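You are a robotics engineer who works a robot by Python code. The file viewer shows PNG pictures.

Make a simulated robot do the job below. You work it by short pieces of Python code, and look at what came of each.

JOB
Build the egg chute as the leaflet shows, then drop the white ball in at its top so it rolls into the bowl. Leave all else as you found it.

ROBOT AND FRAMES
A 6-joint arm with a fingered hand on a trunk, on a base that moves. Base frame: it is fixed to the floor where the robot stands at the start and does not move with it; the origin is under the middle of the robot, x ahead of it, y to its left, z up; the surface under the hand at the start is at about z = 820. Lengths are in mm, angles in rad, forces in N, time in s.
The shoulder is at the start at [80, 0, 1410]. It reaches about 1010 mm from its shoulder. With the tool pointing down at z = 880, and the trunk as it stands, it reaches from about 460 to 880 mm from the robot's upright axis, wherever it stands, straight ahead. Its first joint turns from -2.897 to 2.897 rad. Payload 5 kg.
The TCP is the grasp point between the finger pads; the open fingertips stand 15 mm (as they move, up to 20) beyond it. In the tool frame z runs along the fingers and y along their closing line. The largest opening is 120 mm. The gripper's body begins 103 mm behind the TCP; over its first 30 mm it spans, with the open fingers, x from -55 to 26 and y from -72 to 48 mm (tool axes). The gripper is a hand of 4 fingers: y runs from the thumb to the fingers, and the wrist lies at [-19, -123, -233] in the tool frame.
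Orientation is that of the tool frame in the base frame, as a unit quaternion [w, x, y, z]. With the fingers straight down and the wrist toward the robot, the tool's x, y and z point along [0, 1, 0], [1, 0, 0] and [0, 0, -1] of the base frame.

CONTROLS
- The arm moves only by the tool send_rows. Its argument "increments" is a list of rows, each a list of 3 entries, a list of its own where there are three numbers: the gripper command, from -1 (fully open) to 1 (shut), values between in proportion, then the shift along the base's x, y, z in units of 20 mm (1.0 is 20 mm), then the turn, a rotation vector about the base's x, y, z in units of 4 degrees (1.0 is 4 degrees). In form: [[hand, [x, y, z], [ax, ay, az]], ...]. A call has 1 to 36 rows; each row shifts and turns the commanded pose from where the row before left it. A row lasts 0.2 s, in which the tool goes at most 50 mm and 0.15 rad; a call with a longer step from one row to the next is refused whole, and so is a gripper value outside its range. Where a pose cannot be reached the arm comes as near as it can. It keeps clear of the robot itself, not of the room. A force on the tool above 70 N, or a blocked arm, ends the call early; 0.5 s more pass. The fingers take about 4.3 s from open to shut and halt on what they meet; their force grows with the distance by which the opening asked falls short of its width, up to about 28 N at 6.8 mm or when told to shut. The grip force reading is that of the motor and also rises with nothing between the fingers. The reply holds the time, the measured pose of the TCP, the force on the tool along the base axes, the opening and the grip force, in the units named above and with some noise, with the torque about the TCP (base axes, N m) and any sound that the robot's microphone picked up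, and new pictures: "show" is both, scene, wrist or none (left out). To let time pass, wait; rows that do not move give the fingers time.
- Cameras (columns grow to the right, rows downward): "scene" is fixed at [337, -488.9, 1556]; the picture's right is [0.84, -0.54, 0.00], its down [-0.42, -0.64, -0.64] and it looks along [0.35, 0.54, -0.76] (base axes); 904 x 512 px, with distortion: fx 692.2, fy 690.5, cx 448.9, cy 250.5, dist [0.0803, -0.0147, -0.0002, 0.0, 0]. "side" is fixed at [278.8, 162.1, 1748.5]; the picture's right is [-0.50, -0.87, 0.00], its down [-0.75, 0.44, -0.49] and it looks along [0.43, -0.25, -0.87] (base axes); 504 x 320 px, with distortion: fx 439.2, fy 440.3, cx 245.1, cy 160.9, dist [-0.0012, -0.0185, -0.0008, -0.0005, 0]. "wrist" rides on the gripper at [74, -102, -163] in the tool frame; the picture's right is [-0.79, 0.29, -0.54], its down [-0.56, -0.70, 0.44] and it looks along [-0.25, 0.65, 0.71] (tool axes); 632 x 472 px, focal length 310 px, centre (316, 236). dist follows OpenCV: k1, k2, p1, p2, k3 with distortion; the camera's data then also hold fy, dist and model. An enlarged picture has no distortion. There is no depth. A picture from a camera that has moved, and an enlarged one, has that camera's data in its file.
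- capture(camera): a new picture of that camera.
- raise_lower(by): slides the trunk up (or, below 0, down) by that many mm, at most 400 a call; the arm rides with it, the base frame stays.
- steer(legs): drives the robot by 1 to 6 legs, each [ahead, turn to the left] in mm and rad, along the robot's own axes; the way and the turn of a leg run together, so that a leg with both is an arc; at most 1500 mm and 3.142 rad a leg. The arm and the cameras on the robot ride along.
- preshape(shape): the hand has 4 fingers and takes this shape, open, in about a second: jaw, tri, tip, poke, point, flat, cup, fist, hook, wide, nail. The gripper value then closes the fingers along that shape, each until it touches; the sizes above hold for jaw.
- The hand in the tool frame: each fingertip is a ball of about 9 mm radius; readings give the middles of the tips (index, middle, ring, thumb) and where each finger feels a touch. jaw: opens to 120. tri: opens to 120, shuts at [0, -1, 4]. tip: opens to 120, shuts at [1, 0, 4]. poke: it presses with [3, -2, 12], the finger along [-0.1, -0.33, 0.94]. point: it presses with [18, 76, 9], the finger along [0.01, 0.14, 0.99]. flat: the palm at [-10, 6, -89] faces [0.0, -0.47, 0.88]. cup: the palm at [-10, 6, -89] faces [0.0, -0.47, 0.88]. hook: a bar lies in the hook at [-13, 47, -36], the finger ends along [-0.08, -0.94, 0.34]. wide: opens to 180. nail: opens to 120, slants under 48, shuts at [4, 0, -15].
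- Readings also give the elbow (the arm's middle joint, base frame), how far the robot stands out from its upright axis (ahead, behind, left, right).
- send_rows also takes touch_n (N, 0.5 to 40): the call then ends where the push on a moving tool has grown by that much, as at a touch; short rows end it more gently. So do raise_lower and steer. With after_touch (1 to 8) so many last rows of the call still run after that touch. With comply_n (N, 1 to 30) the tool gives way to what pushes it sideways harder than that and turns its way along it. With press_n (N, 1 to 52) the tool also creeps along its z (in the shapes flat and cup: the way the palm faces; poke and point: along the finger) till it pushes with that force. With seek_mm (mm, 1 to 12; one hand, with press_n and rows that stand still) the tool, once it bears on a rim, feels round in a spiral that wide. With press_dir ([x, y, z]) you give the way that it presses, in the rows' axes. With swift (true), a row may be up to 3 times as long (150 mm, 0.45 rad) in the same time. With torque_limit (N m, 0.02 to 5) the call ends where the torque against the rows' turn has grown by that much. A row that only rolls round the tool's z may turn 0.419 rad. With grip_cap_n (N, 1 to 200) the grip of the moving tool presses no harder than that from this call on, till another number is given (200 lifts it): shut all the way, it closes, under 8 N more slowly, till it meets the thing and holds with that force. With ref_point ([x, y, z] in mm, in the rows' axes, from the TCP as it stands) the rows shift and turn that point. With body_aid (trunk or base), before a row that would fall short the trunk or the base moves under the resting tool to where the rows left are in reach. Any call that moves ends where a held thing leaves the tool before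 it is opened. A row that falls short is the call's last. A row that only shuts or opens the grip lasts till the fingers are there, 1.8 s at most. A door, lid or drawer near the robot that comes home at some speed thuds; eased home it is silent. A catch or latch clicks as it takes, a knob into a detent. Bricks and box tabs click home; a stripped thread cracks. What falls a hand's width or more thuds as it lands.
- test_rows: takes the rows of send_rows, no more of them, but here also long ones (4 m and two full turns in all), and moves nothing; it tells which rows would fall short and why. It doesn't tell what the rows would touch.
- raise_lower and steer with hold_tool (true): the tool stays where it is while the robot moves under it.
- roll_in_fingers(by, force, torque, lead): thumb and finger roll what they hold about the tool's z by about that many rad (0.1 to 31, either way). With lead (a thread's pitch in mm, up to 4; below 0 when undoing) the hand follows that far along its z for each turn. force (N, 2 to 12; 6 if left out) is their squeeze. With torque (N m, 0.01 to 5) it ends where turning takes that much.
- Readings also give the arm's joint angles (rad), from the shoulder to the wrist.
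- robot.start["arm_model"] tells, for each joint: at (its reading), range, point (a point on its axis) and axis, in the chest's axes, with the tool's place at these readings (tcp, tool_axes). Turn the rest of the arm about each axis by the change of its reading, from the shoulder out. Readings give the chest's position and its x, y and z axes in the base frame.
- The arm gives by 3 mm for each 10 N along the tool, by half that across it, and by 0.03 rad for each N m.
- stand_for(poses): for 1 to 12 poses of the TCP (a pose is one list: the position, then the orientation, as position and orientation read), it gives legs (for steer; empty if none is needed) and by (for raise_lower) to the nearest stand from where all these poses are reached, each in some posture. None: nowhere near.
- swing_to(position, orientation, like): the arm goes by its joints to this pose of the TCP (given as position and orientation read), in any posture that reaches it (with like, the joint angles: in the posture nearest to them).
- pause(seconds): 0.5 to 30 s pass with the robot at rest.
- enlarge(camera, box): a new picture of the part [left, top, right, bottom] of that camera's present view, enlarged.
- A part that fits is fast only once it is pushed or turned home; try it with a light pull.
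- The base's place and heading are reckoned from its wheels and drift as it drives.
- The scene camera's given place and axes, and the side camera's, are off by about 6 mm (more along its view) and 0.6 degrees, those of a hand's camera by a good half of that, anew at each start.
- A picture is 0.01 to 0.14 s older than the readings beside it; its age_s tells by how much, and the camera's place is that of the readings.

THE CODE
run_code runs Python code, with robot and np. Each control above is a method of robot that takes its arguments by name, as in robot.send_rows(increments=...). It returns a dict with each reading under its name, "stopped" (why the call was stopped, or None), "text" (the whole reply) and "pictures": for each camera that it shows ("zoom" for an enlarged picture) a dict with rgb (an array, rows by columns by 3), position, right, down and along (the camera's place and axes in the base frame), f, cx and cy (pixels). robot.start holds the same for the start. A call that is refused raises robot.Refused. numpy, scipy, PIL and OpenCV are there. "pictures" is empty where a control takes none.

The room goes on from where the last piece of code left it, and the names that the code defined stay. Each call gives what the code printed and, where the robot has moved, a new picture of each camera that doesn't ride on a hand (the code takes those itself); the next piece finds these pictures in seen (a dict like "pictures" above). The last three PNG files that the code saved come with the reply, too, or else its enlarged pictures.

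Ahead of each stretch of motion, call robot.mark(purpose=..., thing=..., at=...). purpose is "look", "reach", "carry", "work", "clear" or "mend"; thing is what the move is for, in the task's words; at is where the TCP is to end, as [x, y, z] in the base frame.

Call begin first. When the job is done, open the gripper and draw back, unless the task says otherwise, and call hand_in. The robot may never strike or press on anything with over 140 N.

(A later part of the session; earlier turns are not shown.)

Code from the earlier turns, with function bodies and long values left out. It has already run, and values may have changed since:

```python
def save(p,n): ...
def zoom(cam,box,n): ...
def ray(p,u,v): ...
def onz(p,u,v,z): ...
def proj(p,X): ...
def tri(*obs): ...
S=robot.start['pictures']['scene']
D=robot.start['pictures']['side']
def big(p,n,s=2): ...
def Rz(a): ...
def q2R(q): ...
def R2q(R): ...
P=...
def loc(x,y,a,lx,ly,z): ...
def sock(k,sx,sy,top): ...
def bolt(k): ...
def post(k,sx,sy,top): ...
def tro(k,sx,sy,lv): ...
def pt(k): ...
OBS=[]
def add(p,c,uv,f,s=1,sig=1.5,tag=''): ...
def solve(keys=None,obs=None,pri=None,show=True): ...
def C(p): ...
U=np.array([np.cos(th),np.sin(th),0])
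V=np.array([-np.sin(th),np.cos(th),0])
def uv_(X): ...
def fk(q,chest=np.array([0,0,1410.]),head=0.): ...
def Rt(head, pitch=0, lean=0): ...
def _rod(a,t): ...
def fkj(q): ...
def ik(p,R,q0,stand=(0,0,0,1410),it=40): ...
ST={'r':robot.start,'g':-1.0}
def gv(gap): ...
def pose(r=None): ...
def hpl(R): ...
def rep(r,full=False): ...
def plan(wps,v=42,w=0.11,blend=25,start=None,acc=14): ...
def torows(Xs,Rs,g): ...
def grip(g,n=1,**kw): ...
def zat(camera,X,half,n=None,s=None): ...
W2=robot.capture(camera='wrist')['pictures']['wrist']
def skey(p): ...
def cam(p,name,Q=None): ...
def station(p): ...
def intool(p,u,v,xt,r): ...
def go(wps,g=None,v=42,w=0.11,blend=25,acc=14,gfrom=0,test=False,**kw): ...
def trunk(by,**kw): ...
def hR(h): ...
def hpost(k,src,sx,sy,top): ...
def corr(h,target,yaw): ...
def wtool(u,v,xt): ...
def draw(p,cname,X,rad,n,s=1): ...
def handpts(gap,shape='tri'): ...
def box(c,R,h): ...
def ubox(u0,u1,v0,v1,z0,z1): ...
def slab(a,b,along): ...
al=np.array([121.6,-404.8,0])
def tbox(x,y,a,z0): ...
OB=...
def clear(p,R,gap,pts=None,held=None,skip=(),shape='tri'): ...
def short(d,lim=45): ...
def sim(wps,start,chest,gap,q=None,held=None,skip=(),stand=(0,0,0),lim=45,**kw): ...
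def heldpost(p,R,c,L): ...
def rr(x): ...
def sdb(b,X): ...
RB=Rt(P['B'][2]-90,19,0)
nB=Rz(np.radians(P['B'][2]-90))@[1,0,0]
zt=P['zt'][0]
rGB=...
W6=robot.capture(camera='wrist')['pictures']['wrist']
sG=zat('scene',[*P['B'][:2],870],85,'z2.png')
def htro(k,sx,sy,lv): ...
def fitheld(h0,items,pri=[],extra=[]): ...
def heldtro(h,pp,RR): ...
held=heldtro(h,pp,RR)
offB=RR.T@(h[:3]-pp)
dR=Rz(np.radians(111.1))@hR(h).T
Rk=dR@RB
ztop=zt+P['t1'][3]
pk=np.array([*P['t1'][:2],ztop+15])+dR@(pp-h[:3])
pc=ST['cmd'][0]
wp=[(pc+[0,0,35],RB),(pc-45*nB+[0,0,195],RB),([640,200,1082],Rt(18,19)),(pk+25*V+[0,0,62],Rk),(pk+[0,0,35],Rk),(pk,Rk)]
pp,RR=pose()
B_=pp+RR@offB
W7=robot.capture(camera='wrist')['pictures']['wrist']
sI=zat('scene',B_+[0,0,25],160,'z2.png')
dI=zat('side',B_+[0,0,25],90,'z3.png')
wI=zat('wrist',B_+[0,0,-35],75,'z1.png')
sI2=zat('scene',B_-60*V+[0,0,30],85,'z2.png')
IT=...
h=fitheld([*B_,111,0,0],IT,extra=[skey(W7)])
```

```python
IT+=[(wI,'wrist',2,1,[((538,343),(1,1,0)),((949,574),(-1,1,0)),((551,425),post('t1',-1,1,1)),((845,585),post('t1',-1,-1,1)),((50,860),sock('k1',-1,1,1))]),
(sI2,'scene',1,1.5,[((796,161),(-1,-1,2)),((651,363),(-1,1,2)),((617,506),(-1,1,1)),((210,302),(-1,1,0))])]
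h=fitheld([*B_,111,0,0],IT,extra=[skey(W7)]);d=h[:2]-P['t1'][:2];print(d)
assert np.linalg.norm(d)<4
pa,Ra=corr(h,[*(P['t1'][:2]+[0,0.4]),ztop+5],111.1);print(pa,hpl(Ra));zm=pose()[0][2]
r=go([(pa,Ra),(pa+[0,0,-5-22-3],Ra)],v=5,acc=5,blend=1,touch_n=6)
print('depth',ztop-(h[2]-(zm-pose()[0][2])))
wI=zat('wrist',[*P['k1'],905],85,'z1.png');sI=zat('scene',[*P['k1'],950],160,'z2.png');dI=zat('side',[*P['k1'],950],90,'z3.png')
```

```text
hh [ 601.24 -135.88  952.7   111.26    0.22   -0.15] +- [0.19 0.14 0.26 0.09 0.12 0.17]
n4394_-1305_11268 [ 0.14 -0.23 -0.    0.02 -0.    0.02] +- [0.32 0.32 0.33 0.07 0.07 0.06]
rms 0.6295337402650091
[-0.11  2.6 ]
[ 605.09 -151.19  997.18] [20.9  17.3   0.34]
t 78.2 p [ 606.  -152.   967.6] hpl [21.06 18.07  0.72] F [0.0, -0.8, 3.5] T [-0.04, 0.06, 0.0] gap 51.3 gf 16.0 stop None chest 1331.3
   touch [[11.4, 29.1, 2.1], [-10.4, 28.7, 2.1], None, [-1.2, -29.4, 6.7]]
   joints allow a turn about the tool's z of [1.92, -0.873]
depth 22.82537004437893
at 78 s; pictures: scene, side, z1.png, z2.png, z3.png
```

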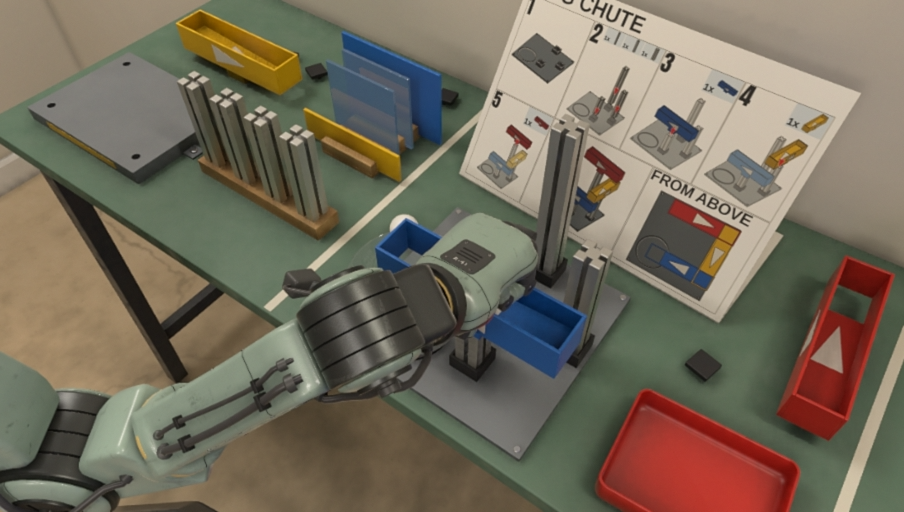

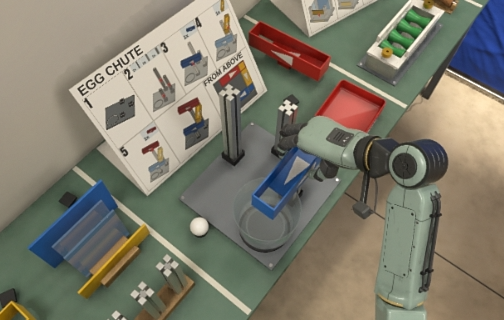

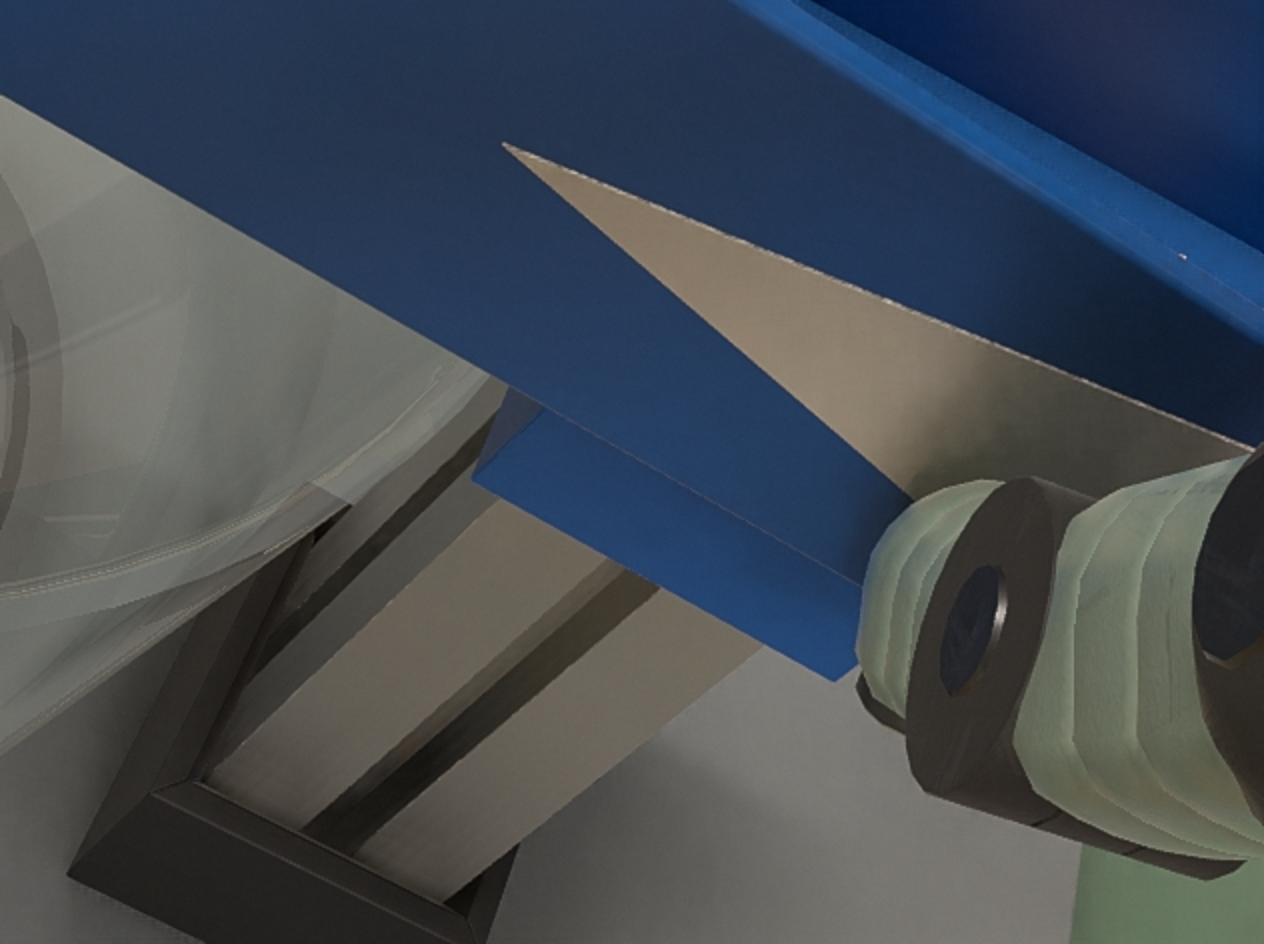

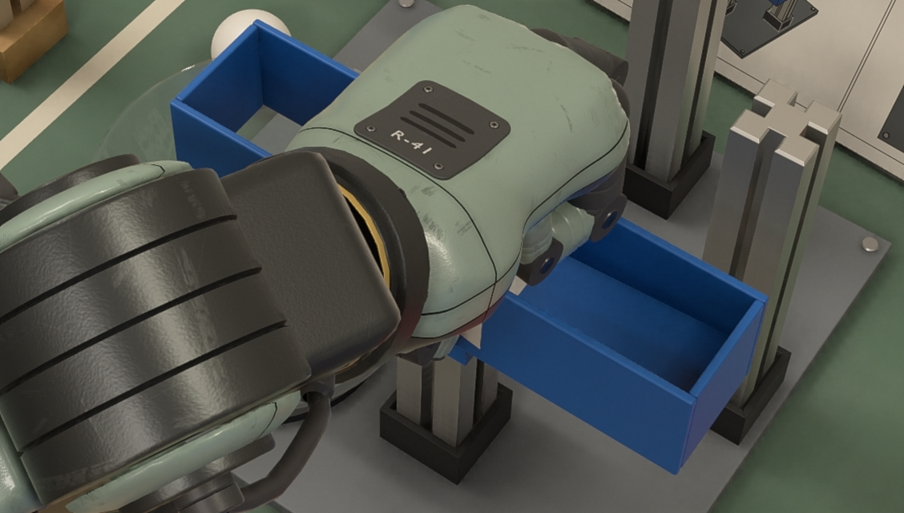

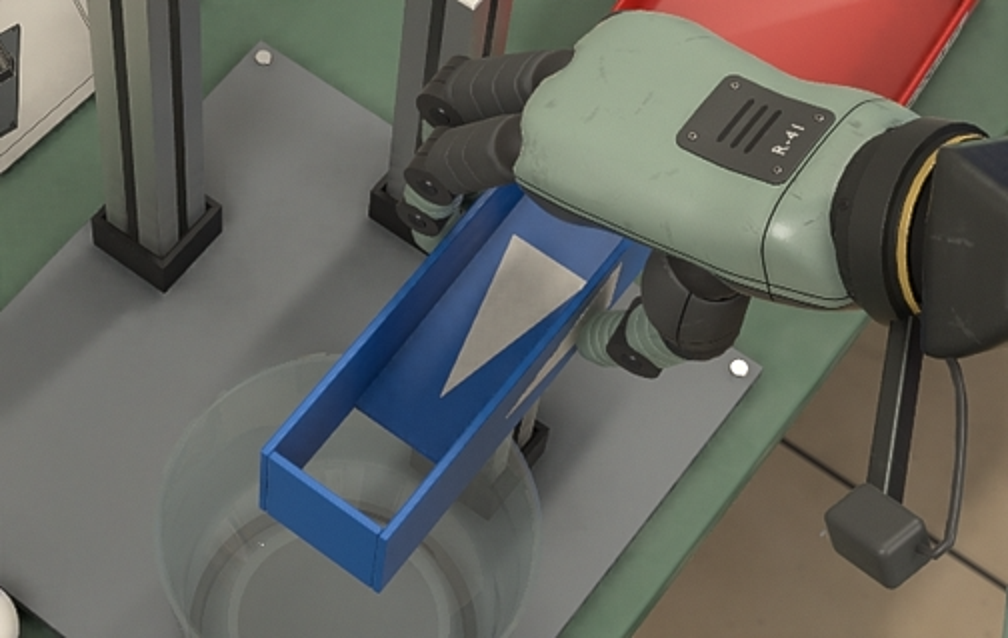

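```python
OB['B']=tbox(*P['t1'][:2],111.1,ztop-22);OB['Y']=tbox(*P['Y'][:3],zt);print(P['Y'])
RY=Rt(P['Y'][2]+90,0,0);pY=loc(*P['Y'][:3],-3,0,zt+69-18);print(pY)
pc,Rc=ST['cmd']
wpY=[(pc+[0,0,95],Rc),([610,170,1065],Rt(21,10,0)),(pY+[0,-30,165],RY),(pY+[0,0,100],RY),(pY+[0,0,58],RY)]
q=sim(wpY,ST['cmd'],1331,72,blend=18)
q=sim([(pY,RY)],wpY[-1],1331,70,q,blend=4)
```

```text
[597.11 558.51 -67.76 225.92]
[595.98 561.28 871.32]
err 0.2 margin 0.13 {'bowl': (41, 0, 0.0), 't2': (38, 9, 0.0), 'Y': (30, 8, 1.0), 'B': (6, 5, 0.0), 't1': (21, 0, 0.0)} q [-0.88  0.78  0.    1.18 -0.29 -1.38  0.46]
err 0.1 margin 0.63 {'table': (36, 4, 1.0), 'Y': (8, 4, 0.67)} q [-0.88  0.75  0.    1.07 -0.31 -1.25  0.51]
at 78 s; pictures: none, as the robot has not moved
```

```python
robot.mark(purpose='clear',thing='blue trough',at=[605,-151,1060])
ST['g']=gv(72);r=robot.send_rows(increments=[[gv(72),[0,0,0],[0,0,0]]]);rep(r)
robot.mark(purpose='reach',thing='yellow trough',at=[float(x) for x in pY])
go(wpY,blend=18,acc=10)
print(ST['cmd'][0])
W8=robot.capture(camera='wrist')['pictures']['wrist'];big(W8,'z1.png')
sI=zat('scene',[*P['k1'],960],170,'z2.png');dI=zat('side',[*P['k1'],960],95,'z3.png')
```

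```text
t 80.7 p [ 605.9 -152.1  967.9] hpl [20.87 17.85  0.56] F [0.2, -1.0, 0.3] T [0.01, 0.03, -0.03] gap 72.7 gf 0.1 stop None chest 1331.2
   mean force [-0.04, -0.03, 0.37]
   joints allow a turn about the tool's z of [1.92, -0.873]
t 86.4 p [595.5 561.2 927.8] hpl [22.18  0.22  0.54] F [-0.6, 0.0, -0.9] T [0.02, 0.01, 0.01] gap 72.7 gf 0.1 stop None chest 1331.2
   joints allow a turn about the tool's z of [0.873, -1.396]
[595.98 561.28 929.32]
at 86 s; pictures: scene, side, z1.png, z2.png, z3.png
```

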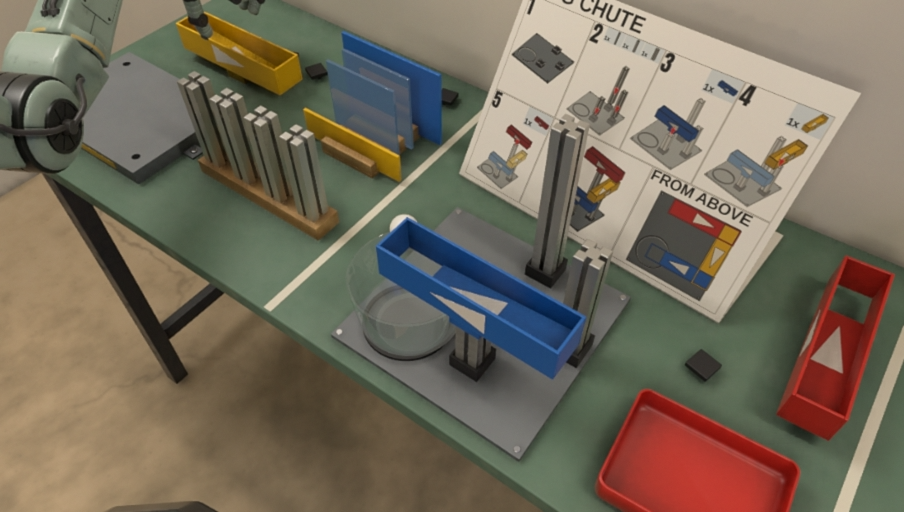

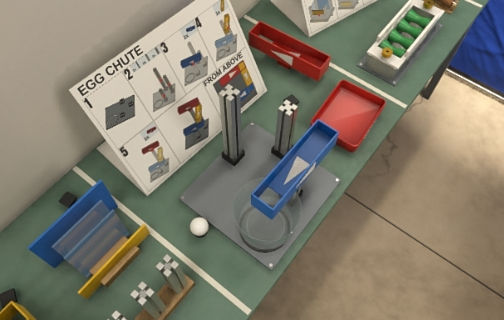

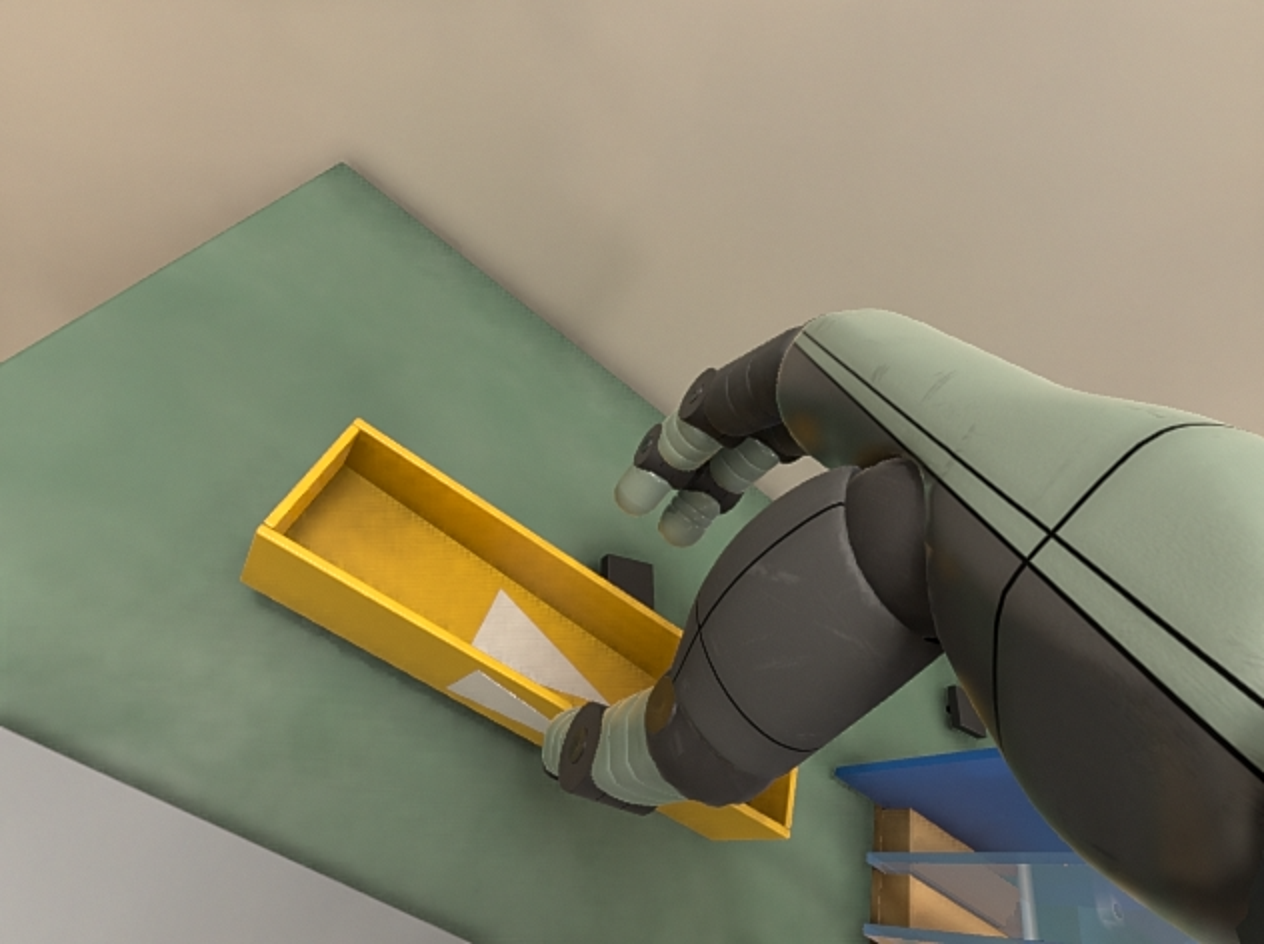

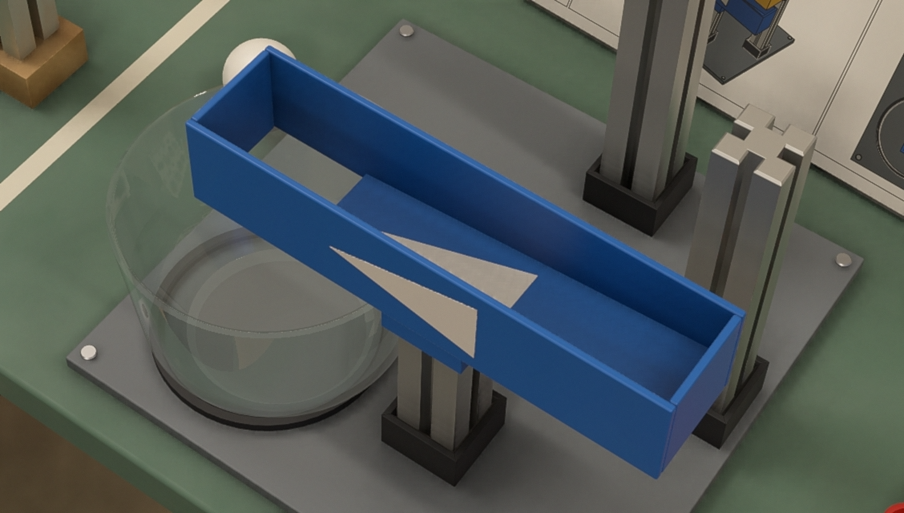

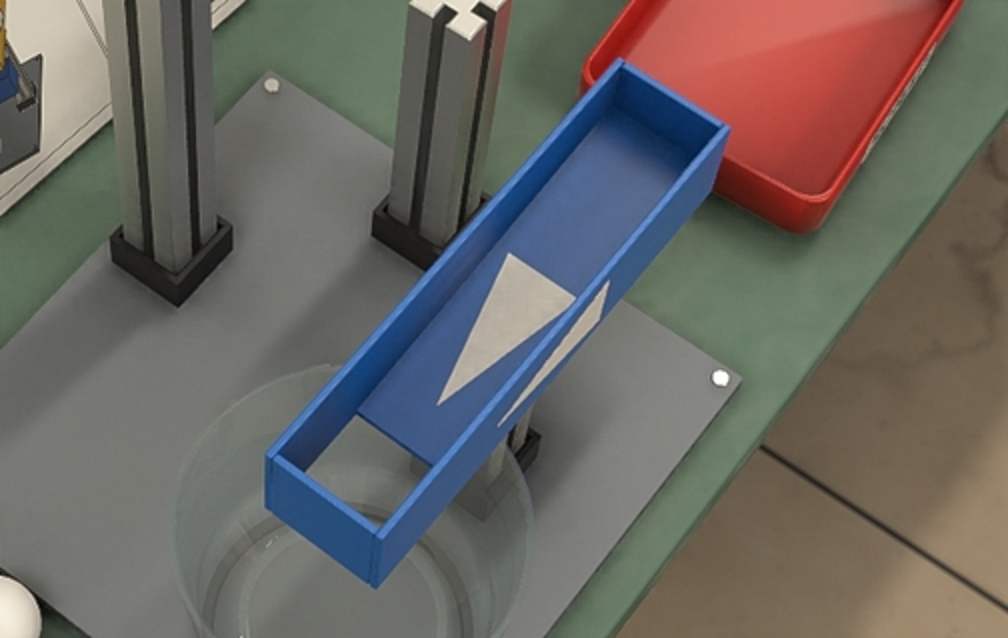

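```python
hB=fitheld([*P['k1'],917,111,0,0],[(sI,'scene',1,1.2,[((186,123),(1,1,2)),((268,45),(1,-1,2)),((746,315),(-1,-1,2)),((672,412),(-1,1,2)),((656,479),(-1,1,1)),((194,196),(1,1,1)),((458,373),(-1,1,0)),((381,324),(1,1,0))]),
(dI,'side',2,.8,[((265,455),(1,-1,2)),((382,540),(1,1,2)),((265,506),(1,-1,1)),((375,590),(1,1,1)),((619,57),(-1,-1,2)),((731,127),(-1,1,2))])]);print('expected z',ztop-22)
h=fitheld([*P['Y'][:2],zt,-67.8,0,0],[(W8,'wrist',2,.7,[((359,417),(-1,1,2)),((259,529),(-1,-1,2)),((240,580),(-1,-1,1)),((790,838),(1,-1,2)),((712,841),(1,-1,1))])]);print(P['Y'])
assert np.linalg.norm(h[:2]-P['Y'][:2])<4
go([(pY+[1.2,0.4,1],RY)],g=gv(64),v=20,acc=8)
rGY=grip(1.0,2,grip_cap_n=20)
W9=robot.capture(camera='wrist')['pictures']['wrist'];big(W9,'z1.png');sG=zat('scene',[*P['Y'][:2],865],85,'z2.png')
```

```text
hh [ 601.27 -137.97  918.07  110.59    0.25   -0.05] +- [0.33 0.28 0.37 0.11 0.22 0.31]
rms 0.6292031134781374
expected z 917.2271207106653
hh [597.26 557.86 820.94 -67.86   0.2    0.98] +- [0.63 0.32 0.85 0.23 0.49 0.56]
rms 0.24033065691582348
[597.11 558.51 -67.76 225.92]
t 87.7 p [597.4 561.8 870.5] hpl [22.18  0.26  0.38] F [-0.5, -0.2, -0.1] T [0.03, 0.0, 0.01] gap 63.4 gf 0.0 stop None chest 1331.2
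   joints allow a turn about the tool's z of [0.698, -1.396]
t 89.4 p [597.3 561.6 870.2] hpl [22.02  0.51  0.35] F [0.1, 0.5, -0.3] T [0.02, 0.0, 0.0] gap 48.3 gf 19.7 stop None chest 1331.2
   mean force [-0.16, 0.09, -0.25]
   touch [[11.2, 27.6, 5.5], [-10.9, 27.2, 4.4], None, [0.3, -27.2, 2.9]]
   joints allow a turn about the tool's z of [0.698, -1.396]
  tips [[10.9, 33.1, 4.9], [-11.0, 32.7, 3.0], [-32.3, -6.9, -72.4], [-0.1, -33.8, 2.6]]
at 89 s; pictures: scene, side, z1.png, z2.png
```

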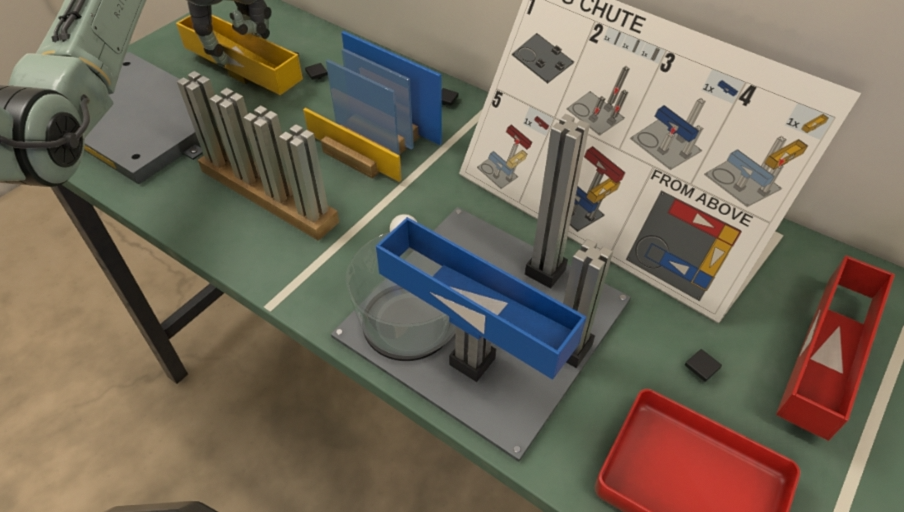

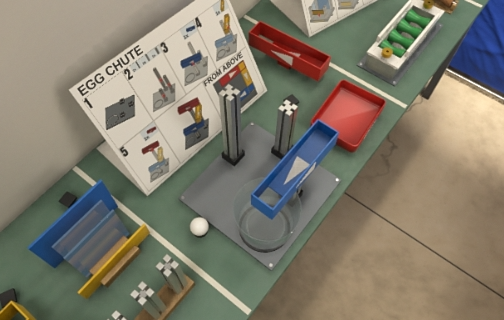

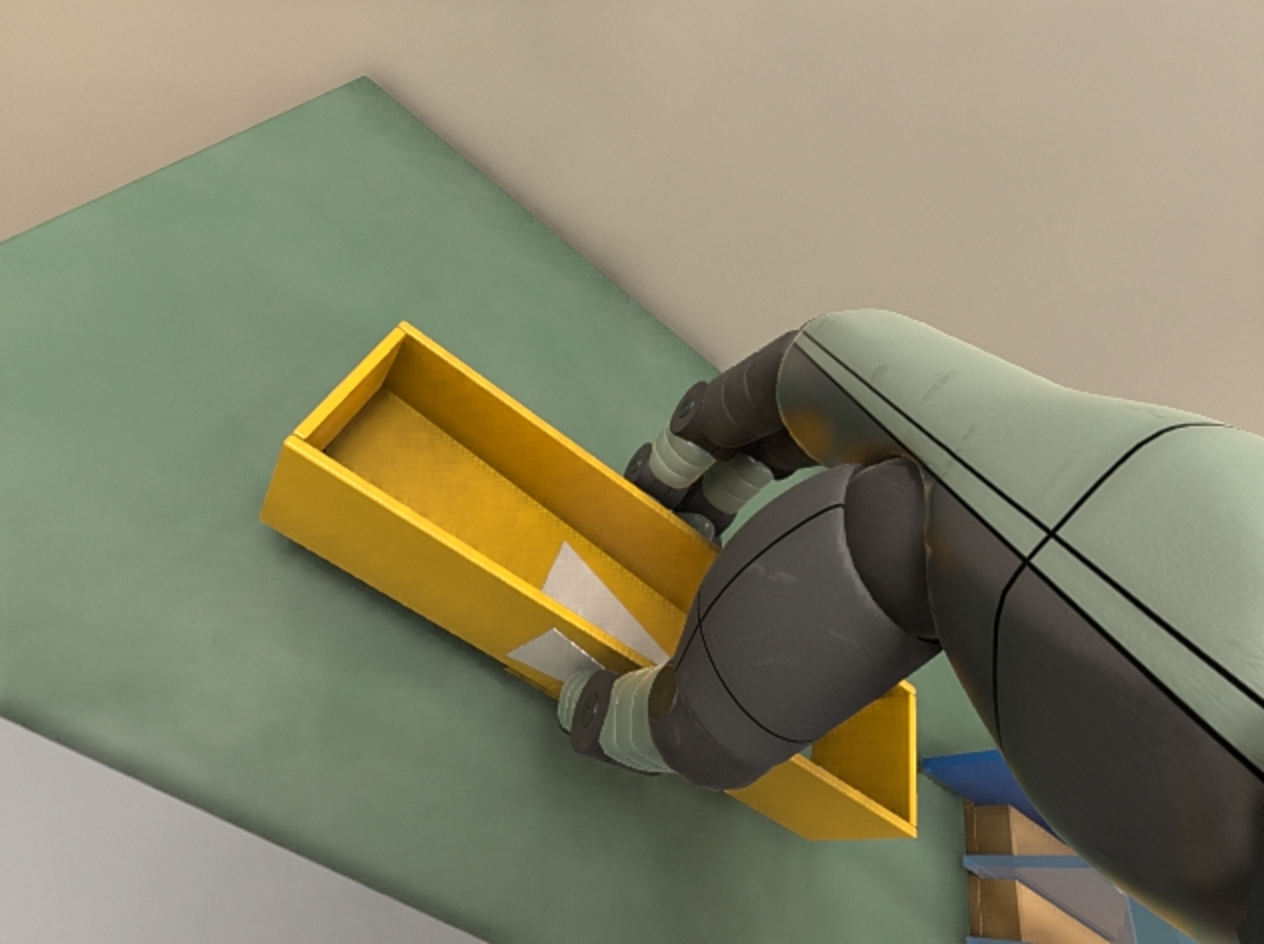

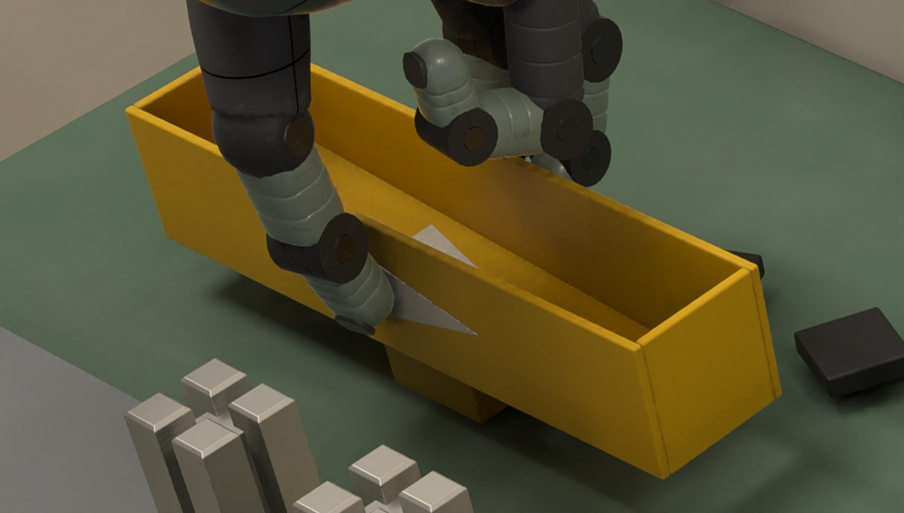

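```python
h=fitheld([*P['Y'][:2],zt,-67.8,0,0],[(W9,'wrist',2,.7,[((404,320),(-1,1,2)),((285,441),(-1,-1,2)),((260,519),(-1,-1,1)),((916,838),(1,-1,2)),((808,841),(1,-1,1)),((915,689),(1,1,2))]),
(sG,'scene',1,1.5,[((126,109),(-1,-1,2)),((636,352),(1,-1,2)),((758,267),(1,1,2)),((663,479),(1,-1,1)),((782,395),(1,1,1)),((168,237),(-1,-1,1)),((481,424),(1,-1,0))])])
pp,RR=pose(rGY);held=heldtro(h,pp,RR);offY=RR.T@(h[:3]-pp)
dR=Rz(np.radians(-158.9))@hR(h).T;Rk=dR@RY;ztop=zt+P['t2'][3];pk=np.array([*P['t2'][:2],ztop+15])+dR@(pp-h[:3]);print(pk,hpl(Rk))
pc=ST['cmd'][0]
for dz in (150,190):
    st=(pc+[0,0,dz],RY)
    wp=[(np.array([pc[0]+5,pc[1]-25,1110]),RY),([660,150,1150],Rt(-38)),(pk+[0,25,80],Rk),(pk+[0,0,50],Rk),(pk,Rk)]
    q=sim(wp,st,1331+dz,49,None,held,skip=('table','Y'),blend=16,lim=70)
```

```text
hh [597.23 557.79 820.56 -67.95   0.11   0.  ] +- [0.25 0.21 0.23 0.1  0.17 0.25]
rms 0.6065707720780059
[ 715.05 -187.03 1071.92] [-68.71  -0.04   0.1 ]
err 0.2 margin 0.03 {'t2': (15, 120, 1.0), 't3': (32, 116, 0.79), 'B': (53, 121, 1.0)} q [ 0.14  0.61  0.    1.48 -0.56 -1.72  0.87]
err 0.2 margin 0.11 {'t2': (15, 120, 1.0), 't3': (32, 116, 0.78), 'B': (53, 121, 1.0)} q [ 0.14  0.57  0.    1.43 -0.55 -1.64  0.92]
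at 89 s; pictures: none, as the robot has not moved
```

```python
l2a=onz(C(dR),336,102.5,zt);l2t=onz(C(W2),456,15.5,1085);l2r=onz(C(W2),527,74,1085);print(uv_(l2a),uv_(l2t),uv_(l2r))
OB['leaf2']=slab(l2a,l2t,l2r-l2t);OB['R']=tbox(*P['R'][:3],zt);print(P['R'])
print('leaf TR',uv_(onz(C(S),859,94,1085)),uv_(P['leafTL']+al))
print('machine',[uv_(onz(C(D),*a,890)) for a in [(368,52),(398,68),(444,14),(412,0)]])
OB['mach']=ubox(440,640,-1250,-880,zt,920)
Ysave=OB['Y'];OB['Y']=tbox(*P['t2'][:2],21.1,ztop-22)
qs=np.array([0.14,0.57,0,1.43,-.55,-1.64,.92])
def stand_uv(u,v,hd): return (*(u*U+v*V)[:2],np.radians(hd))
for su,sv,hd in [(140,-250,-42),(150,-320,-46),(150,-400,-50)]:
  sd=stand_uv(su,sv,hd);print('stand',np.array(sd))
  for lean in (15,25):
    for ch in (1350,1420):
      Rr=Rt(114,0,lean);pr=np.array([*P['R'][:2],zt+69-21])-Rr@[0,0,4]
      q=qs.copy();q[0]+=sd[2]
      for a in np.linspace(0,1,12): q,e,m,pts=ik(pr+(1-a)*np.array([-200,150,250]),Rt(-69+183*a,0,lean*a),q,(*sd,ch))
      print('  lean',lean,ch,'e%.0f m%.2f'%(e,m),q,short(clear(pr,Rr,66,pts),60))
    Rq=Rt(21,0,lean);q2,e,m,pts=ik([*P['t3'][:2],1165],Rq,q,(*sd,1557));print('      place e%.0f m%.2f'%(e,m),q2,short(clear([*P['t3'][:2],1105],Rq,66,pts),60))
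OB['Y']=Ysave
```

```text
Traceback (most recent call last):
  File "code52", line 1, in <module>
    l2a=onz(C(dR),336,102.5,zt);l2t=onz(C(W2),456,15.5,1085);l2r=onz(C(W2),527,74,1085);print(uv_(l2a),uv_(l2t),uv_(l2r))
            ~^^^^
  File "code12", line 2, in C
    pos=np.array(p['position'])
                 ~^^^^^^^^^^^^
IndexError: only integers, slices (`:`), ellipsis (`...`), numpy.newaxis (`None`) and integer or boolean arrays are valid indices
at 89 s; pictures: none, as the robot has not moved
```

```python
dRed=zoom('side',[238,15,343,85],'z1.png')
l2a=onz(C(dRed),336,102.5,zt);l2t=onz(C(W2),456,15.5,1085);l2r=onz(C(W2),527,74,1085);print(uv_(l2a),uv_(l2t),uv_(l2r))
OB['leaf2']=slab(l2a,l2t,l2r-l2t);OB['R']=tbox(*P['R'][:3],zt);print(P['R'])
print('leaf TR',uv_(onz(C(S),859,94,1085)),uv_(P['leafTL']+al))
print('machine',[uv_(onz(C(D),*a,890)) for a in [(368,52),(398,68),(444,14),(412,0)]])
OB['mach']=ubox(440,640,-1250,-880,zt,920)
Ysave=OB['Y'];OB['Y']=tbox(*P['t2'][:2],21.1,ztop-22)
qs=np.array([0.14,0.57,0,1.43,-.55,-1.64,.92])
def stand_uv(u,v,hd): return (*(u*U+v*V)[:2],np.radians(hd))
for su,sv,hd in [(140,-250,-42),(150,-320,-46),(150,-400,-50)]:
  sd=stand_uv(su,sv,hd);print('stand',np.array(sd))
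  for lean in (15,25):
    for ch in (1350,1420):
      Rr=Rt(114,0,lean);pr=np.array([*P['R'][:2],zt+69-21])-Rr@[0,0,4]
      q=qs.copy();q[0]+=sd[2]
      for a in np.linspace(0,1,12): q,e,m,pts=ik(pr+(1-a)*np.array([-200,150,250]),Rt(-69+183*a,0,lean*a),q,(*sd,ch))
      print('  lean',lean,ch,'e%.0f m%.2f'%(e,m),q,short(clear(pr,Rr,66,pts),60))
    Rq=Rt(21,0,lean);q2,e,m,pts=ik([*P['t3'][:2],1165],Rq,q,(*sd,1557));print('      place e%.0f m%.2f'%(e,m),q2,short(clear([*P['t3'][:2],1105],Rq,66,pts),60))
OB['Y']=Ysave
```

```text
[ 766.51 -790.7   820.32] [ 907.7  -832.97 1085.  ] [  788.82 -1229.72  1085.  ]
[ 952.29 -357.75   24.04  225.23]
leaf TR [ 888.83 -567.43 1085.  ] [ 890.16 -571.72 1084.74]
machine [array([ 582.38, -780.67,  890.  ]), array([ 494.14, -781.07,  890.  ]), array([  490.16, -1034.43,   890.  ]), array([  586.69, -1029.5 ,   890.  ])]
stand [ 220.29 -183.22   -0.73]
  lean 15 1350 e21 m0.03 [-0.38  1.21  0.    0.06  0.6  -1.6  -2.52] {'table': (34, 4), 'leafF': (44, 10), 'R': (6, 8)}
  lean 15 1420 e41 m0.33 [-0.38  0.96  0.    0.43  0.59 -1.68 -2.45] {'table': (34, 4), 'leafF': (44, 10), 'R': (6, 8)}
      place e0 m0.26 [-1.15  0.22  0.    2.19 -0.24 -1.75 -0.16] {'t3': (25, 4), 'Y': (59, 8)}
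  lean 25 1350 e0 m0.32 [-0.34  1.02  0.    0.43  0.73 -1.69 -2.53] {'table': (32, 4), 'leafF': (47, 9), 'R': (6, 8)}
  lean 25 1420 e24 m0.03 [-0.34  1.1   0.    0.07  0.71 -1.46 -2.72] {'table': (32, 4), 'leafF': (47, 9), 'R': (6, 8)}
      place e1013 m0.00 [-0.94  1.98  0.    0.03  2.82 -2.01 -3.  ] {'wall': (25, 43), 't3': (24, 4)}
stand [ 254.71 -244.99   -0.8 ]
  lean 15 1350 e0 m0.16 [-0.53  0.87  0.    0.76  0.67 -1.85 -2.23] {'table': (34, 4), 'leafF': (44, 10), 'R': (6, 8)}
  lean 15 1420 e0 m0.31 [-0.53  0.98  0.    0.34  0.64 -1.6  -2.43] {'table': (34, 4), 'leafF': (44, 10), 'R': (6, 8)}
      place e0 m0.23 [-1.41  0.23  0.    2.17 -0.36 -1.78 -0.04] {'t3': (25, 4), 'Y': (59, 8)}
  lean 25 1350 e0 m0.18 [-0.49  0.75  0.    0.96  0.77 -1.83 -2.29] {'table': (32, 4), 'leafF': (47, 9), 'R': (6, 8)}
  lean 25 1420 e0 m0.34 [-0.49  0.78  0.    0.71  0.74 -1.67 -2.45] {'table': (32, 4), 'leafF': (47, 9), 'R': (6, 8)}
      place e0 m0.24 [-1.5   0.24  0.    2.12 -0.55 -1.76 -0.09] {'t3': (24, 4)}
stand [ 283.38 -319.68   -0.87]
  lean 15 1350 e0 m0.11 [-0.7   0.72  0.    1.06  0.71 -1.89 -2.05] {'table': (34, 4), 'leafF': (44, 10), 'R': (6, 8)}
  lean 15 1420 e0 m0.27 [-0.7   0.72  0.    0.85  0.67 -1.74 -2.19] {'table': (34, 4), 'leafF': (44, 10), 'R': (6, 8)}
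      place e0 m0.21 [-1.66  0.29  0.    2.07 -0.46 -1.8   0.1 ] {'t3': (25, 4), 'Y': (59, 8)}
  lean 25 1350 e0 m0.17 [-0.67  0.62  0.    1.22  0.79 -1.84 -2.12] {'table': (32, 4), 'leafF': (47, 9), 'R': (6, 8)}
  lean 25 1420 e0 m0.31 [-0.67  0.6   0.    1.03  0.76 -1.7  -2.26] {'table': (32, 4), 'leafF': (47, 9), 'R': (6, 8)}
      place e0 m0.21 [-1.75  0.31  0.    2.01 -0.65 -1.8   0.04] {'t3': (24, 4)}
at 89 s; pictures: z1.png
```

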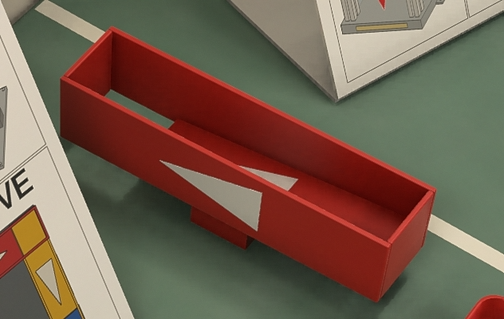

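```python
OB['mach']=ubox(470,610,-1060,-760,zt,925)
robot.mark(purpose='carry',thing='yellow trough',at=[float(pk[0]),float(pk[1]),1035])
pc=ST['cmd'][0]
trunk(190)
go(wp,blend=16,v=38,w=0.10,acc=8)
pp,RR=pose();B_=pp+RR@offY;print(B_)
W10=robot.capture(camera='wrist')['pictures']['wrist'];big(W10,'z1.png')
sI=zat('scene',B_+[0,0,25],160,'z2.png');dI=zat('side',B_+[0,0,25],90,'z3.png')
```

```text
t 92.3 p [ 597.5  562.6 1060.2] hpl [22.02  0.32  0.48] F [0.5, 0.1, -0.8] T [0.02, 0.0, -0.02] gap 47.9 gf 19.8 stop None chest 1520.2
   touch [[10.1, 26.6, 4.6], [-10.6, 26.9, 4.1], None, [-0.1, -27.1, 2.6]]
t 98.1 p [ 712.9 -186.7 1071.9] hpl [-68.91   0.48   0.56] F [-0.5, 0.2, -1.5] T [0.04, 0.0, 0.01] gap 47.9 gf 19.8 stop None chest 1521.0
   touch [[11.0, 27.1, 4.7], [-11.1, 28.0, 4.3], None, [-0.1, -26.7, 2.3]]
   joints allow a turn about the tool's z of [1.047, -2.618]
[ 708.91 -186.61 1022.27]
at 98 s; pictures: scene, side, z1.png, z2.png, z3.png
```

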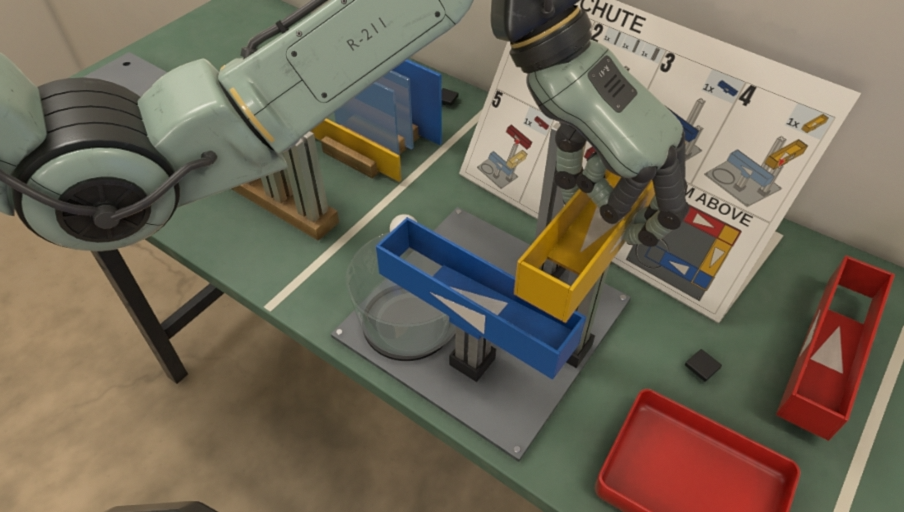

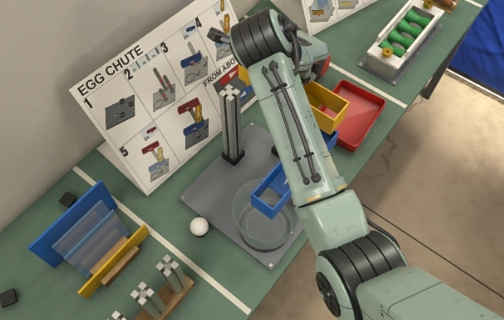

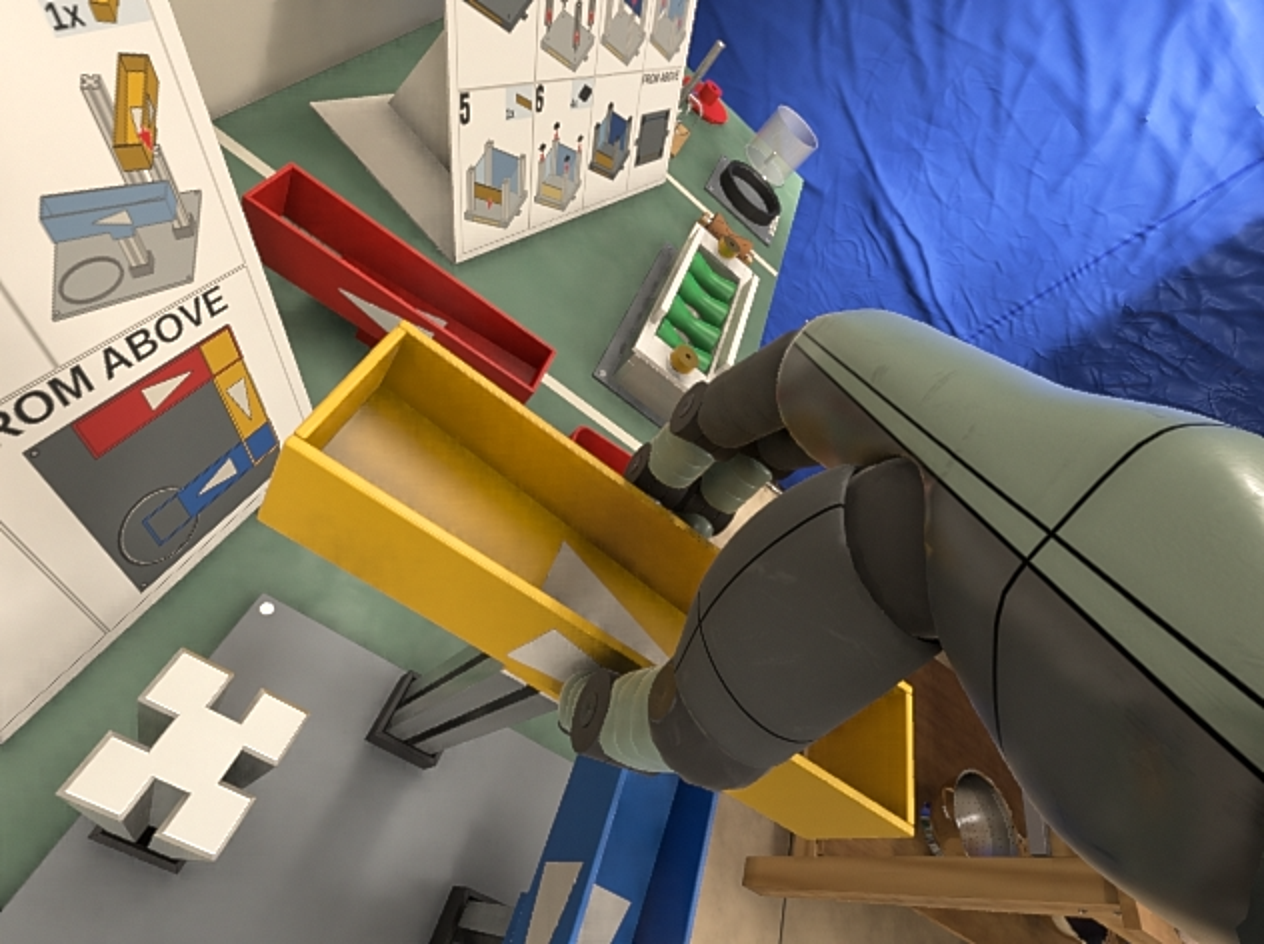

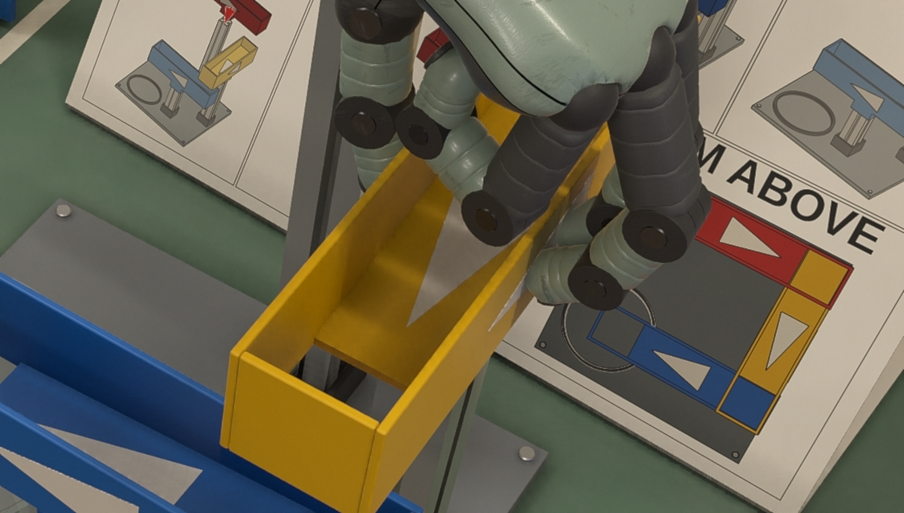

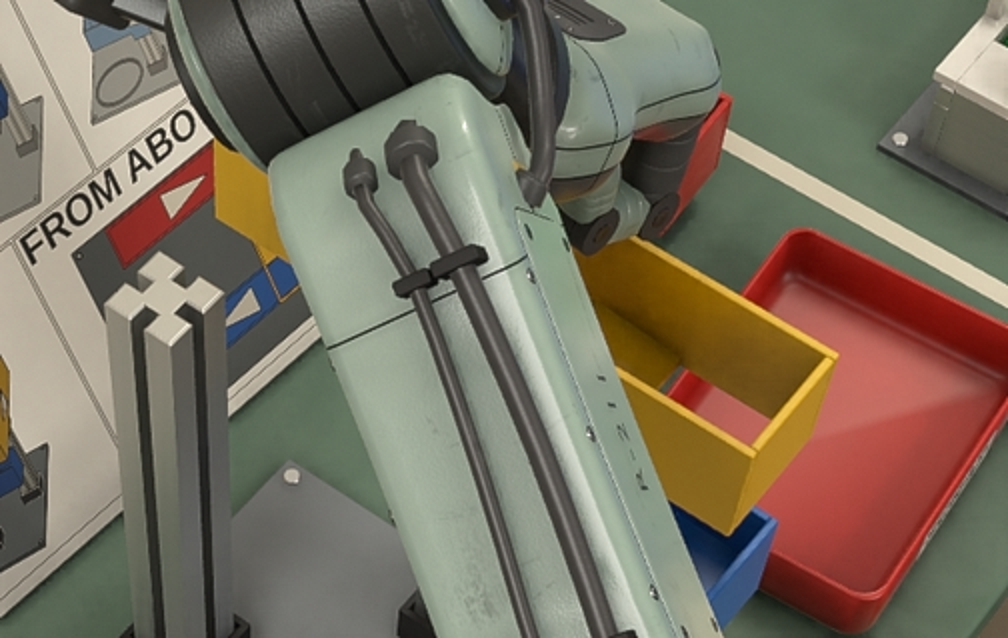

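```python
station(W10)
IT=[(W10,'wrist',2,.7,[((404,320),(-1,1,2)),((284,441),(-1,-1,2)),((259,518),(-1,-1,1)),((913,837),(1,-1,2)),((803,839),(1,-1,1)),((912,686),(1,1,2)),
 ((185,647),post('t3',1,-1,1)),((311,714),post('t3',-1,-1,1)),((215,862),post('t3',-1,1,1)),((57,793),post('t3',1,1,1)),((266,608),bolt('bNE')),((365,738),sock('k2',1,1,0))]),
(sI,'scene',1,1.2,[((231,351),(1,-1,2)),((385,433),(1,1,2)),((220,443),(1,-1,1))]),
(dI,'side',2,.8,[((839,356),(1,1,2)),((756,457),(1,-1,2)),((732,536),(1,-1,1)),((811,439),(1,1,1)),((215,217),(-1,-1,1))])]
h=fitheld([*B_,-159,0,0],IT,extra=[skey(W10)]);print(h[:2]-P['t2'][:2],h[2]-ztop)
wI=zat('wrist',B_+[0,0,-50],75,'z1.png');wR=zat('wrist',[*P['R'][:2],870],100,'z2.png')
```

```text
hh [ 709.91 -187.91 1021.29 -158.69    0.37   -0.32] +- [0.22 0.36 0.5  0.14 0.28 0.21]
n7458_-628_12338 [-0.78 -0.99 -0.13 -0.02 -0.02 -0.04] +- [0.35 0.28 0.3  0.07 0.07 0.07]
rms 0.8812612174679936
[-1.23 -1.02] 13.999536896562404
at 98 s; pictures: z1.png, z2.png
```

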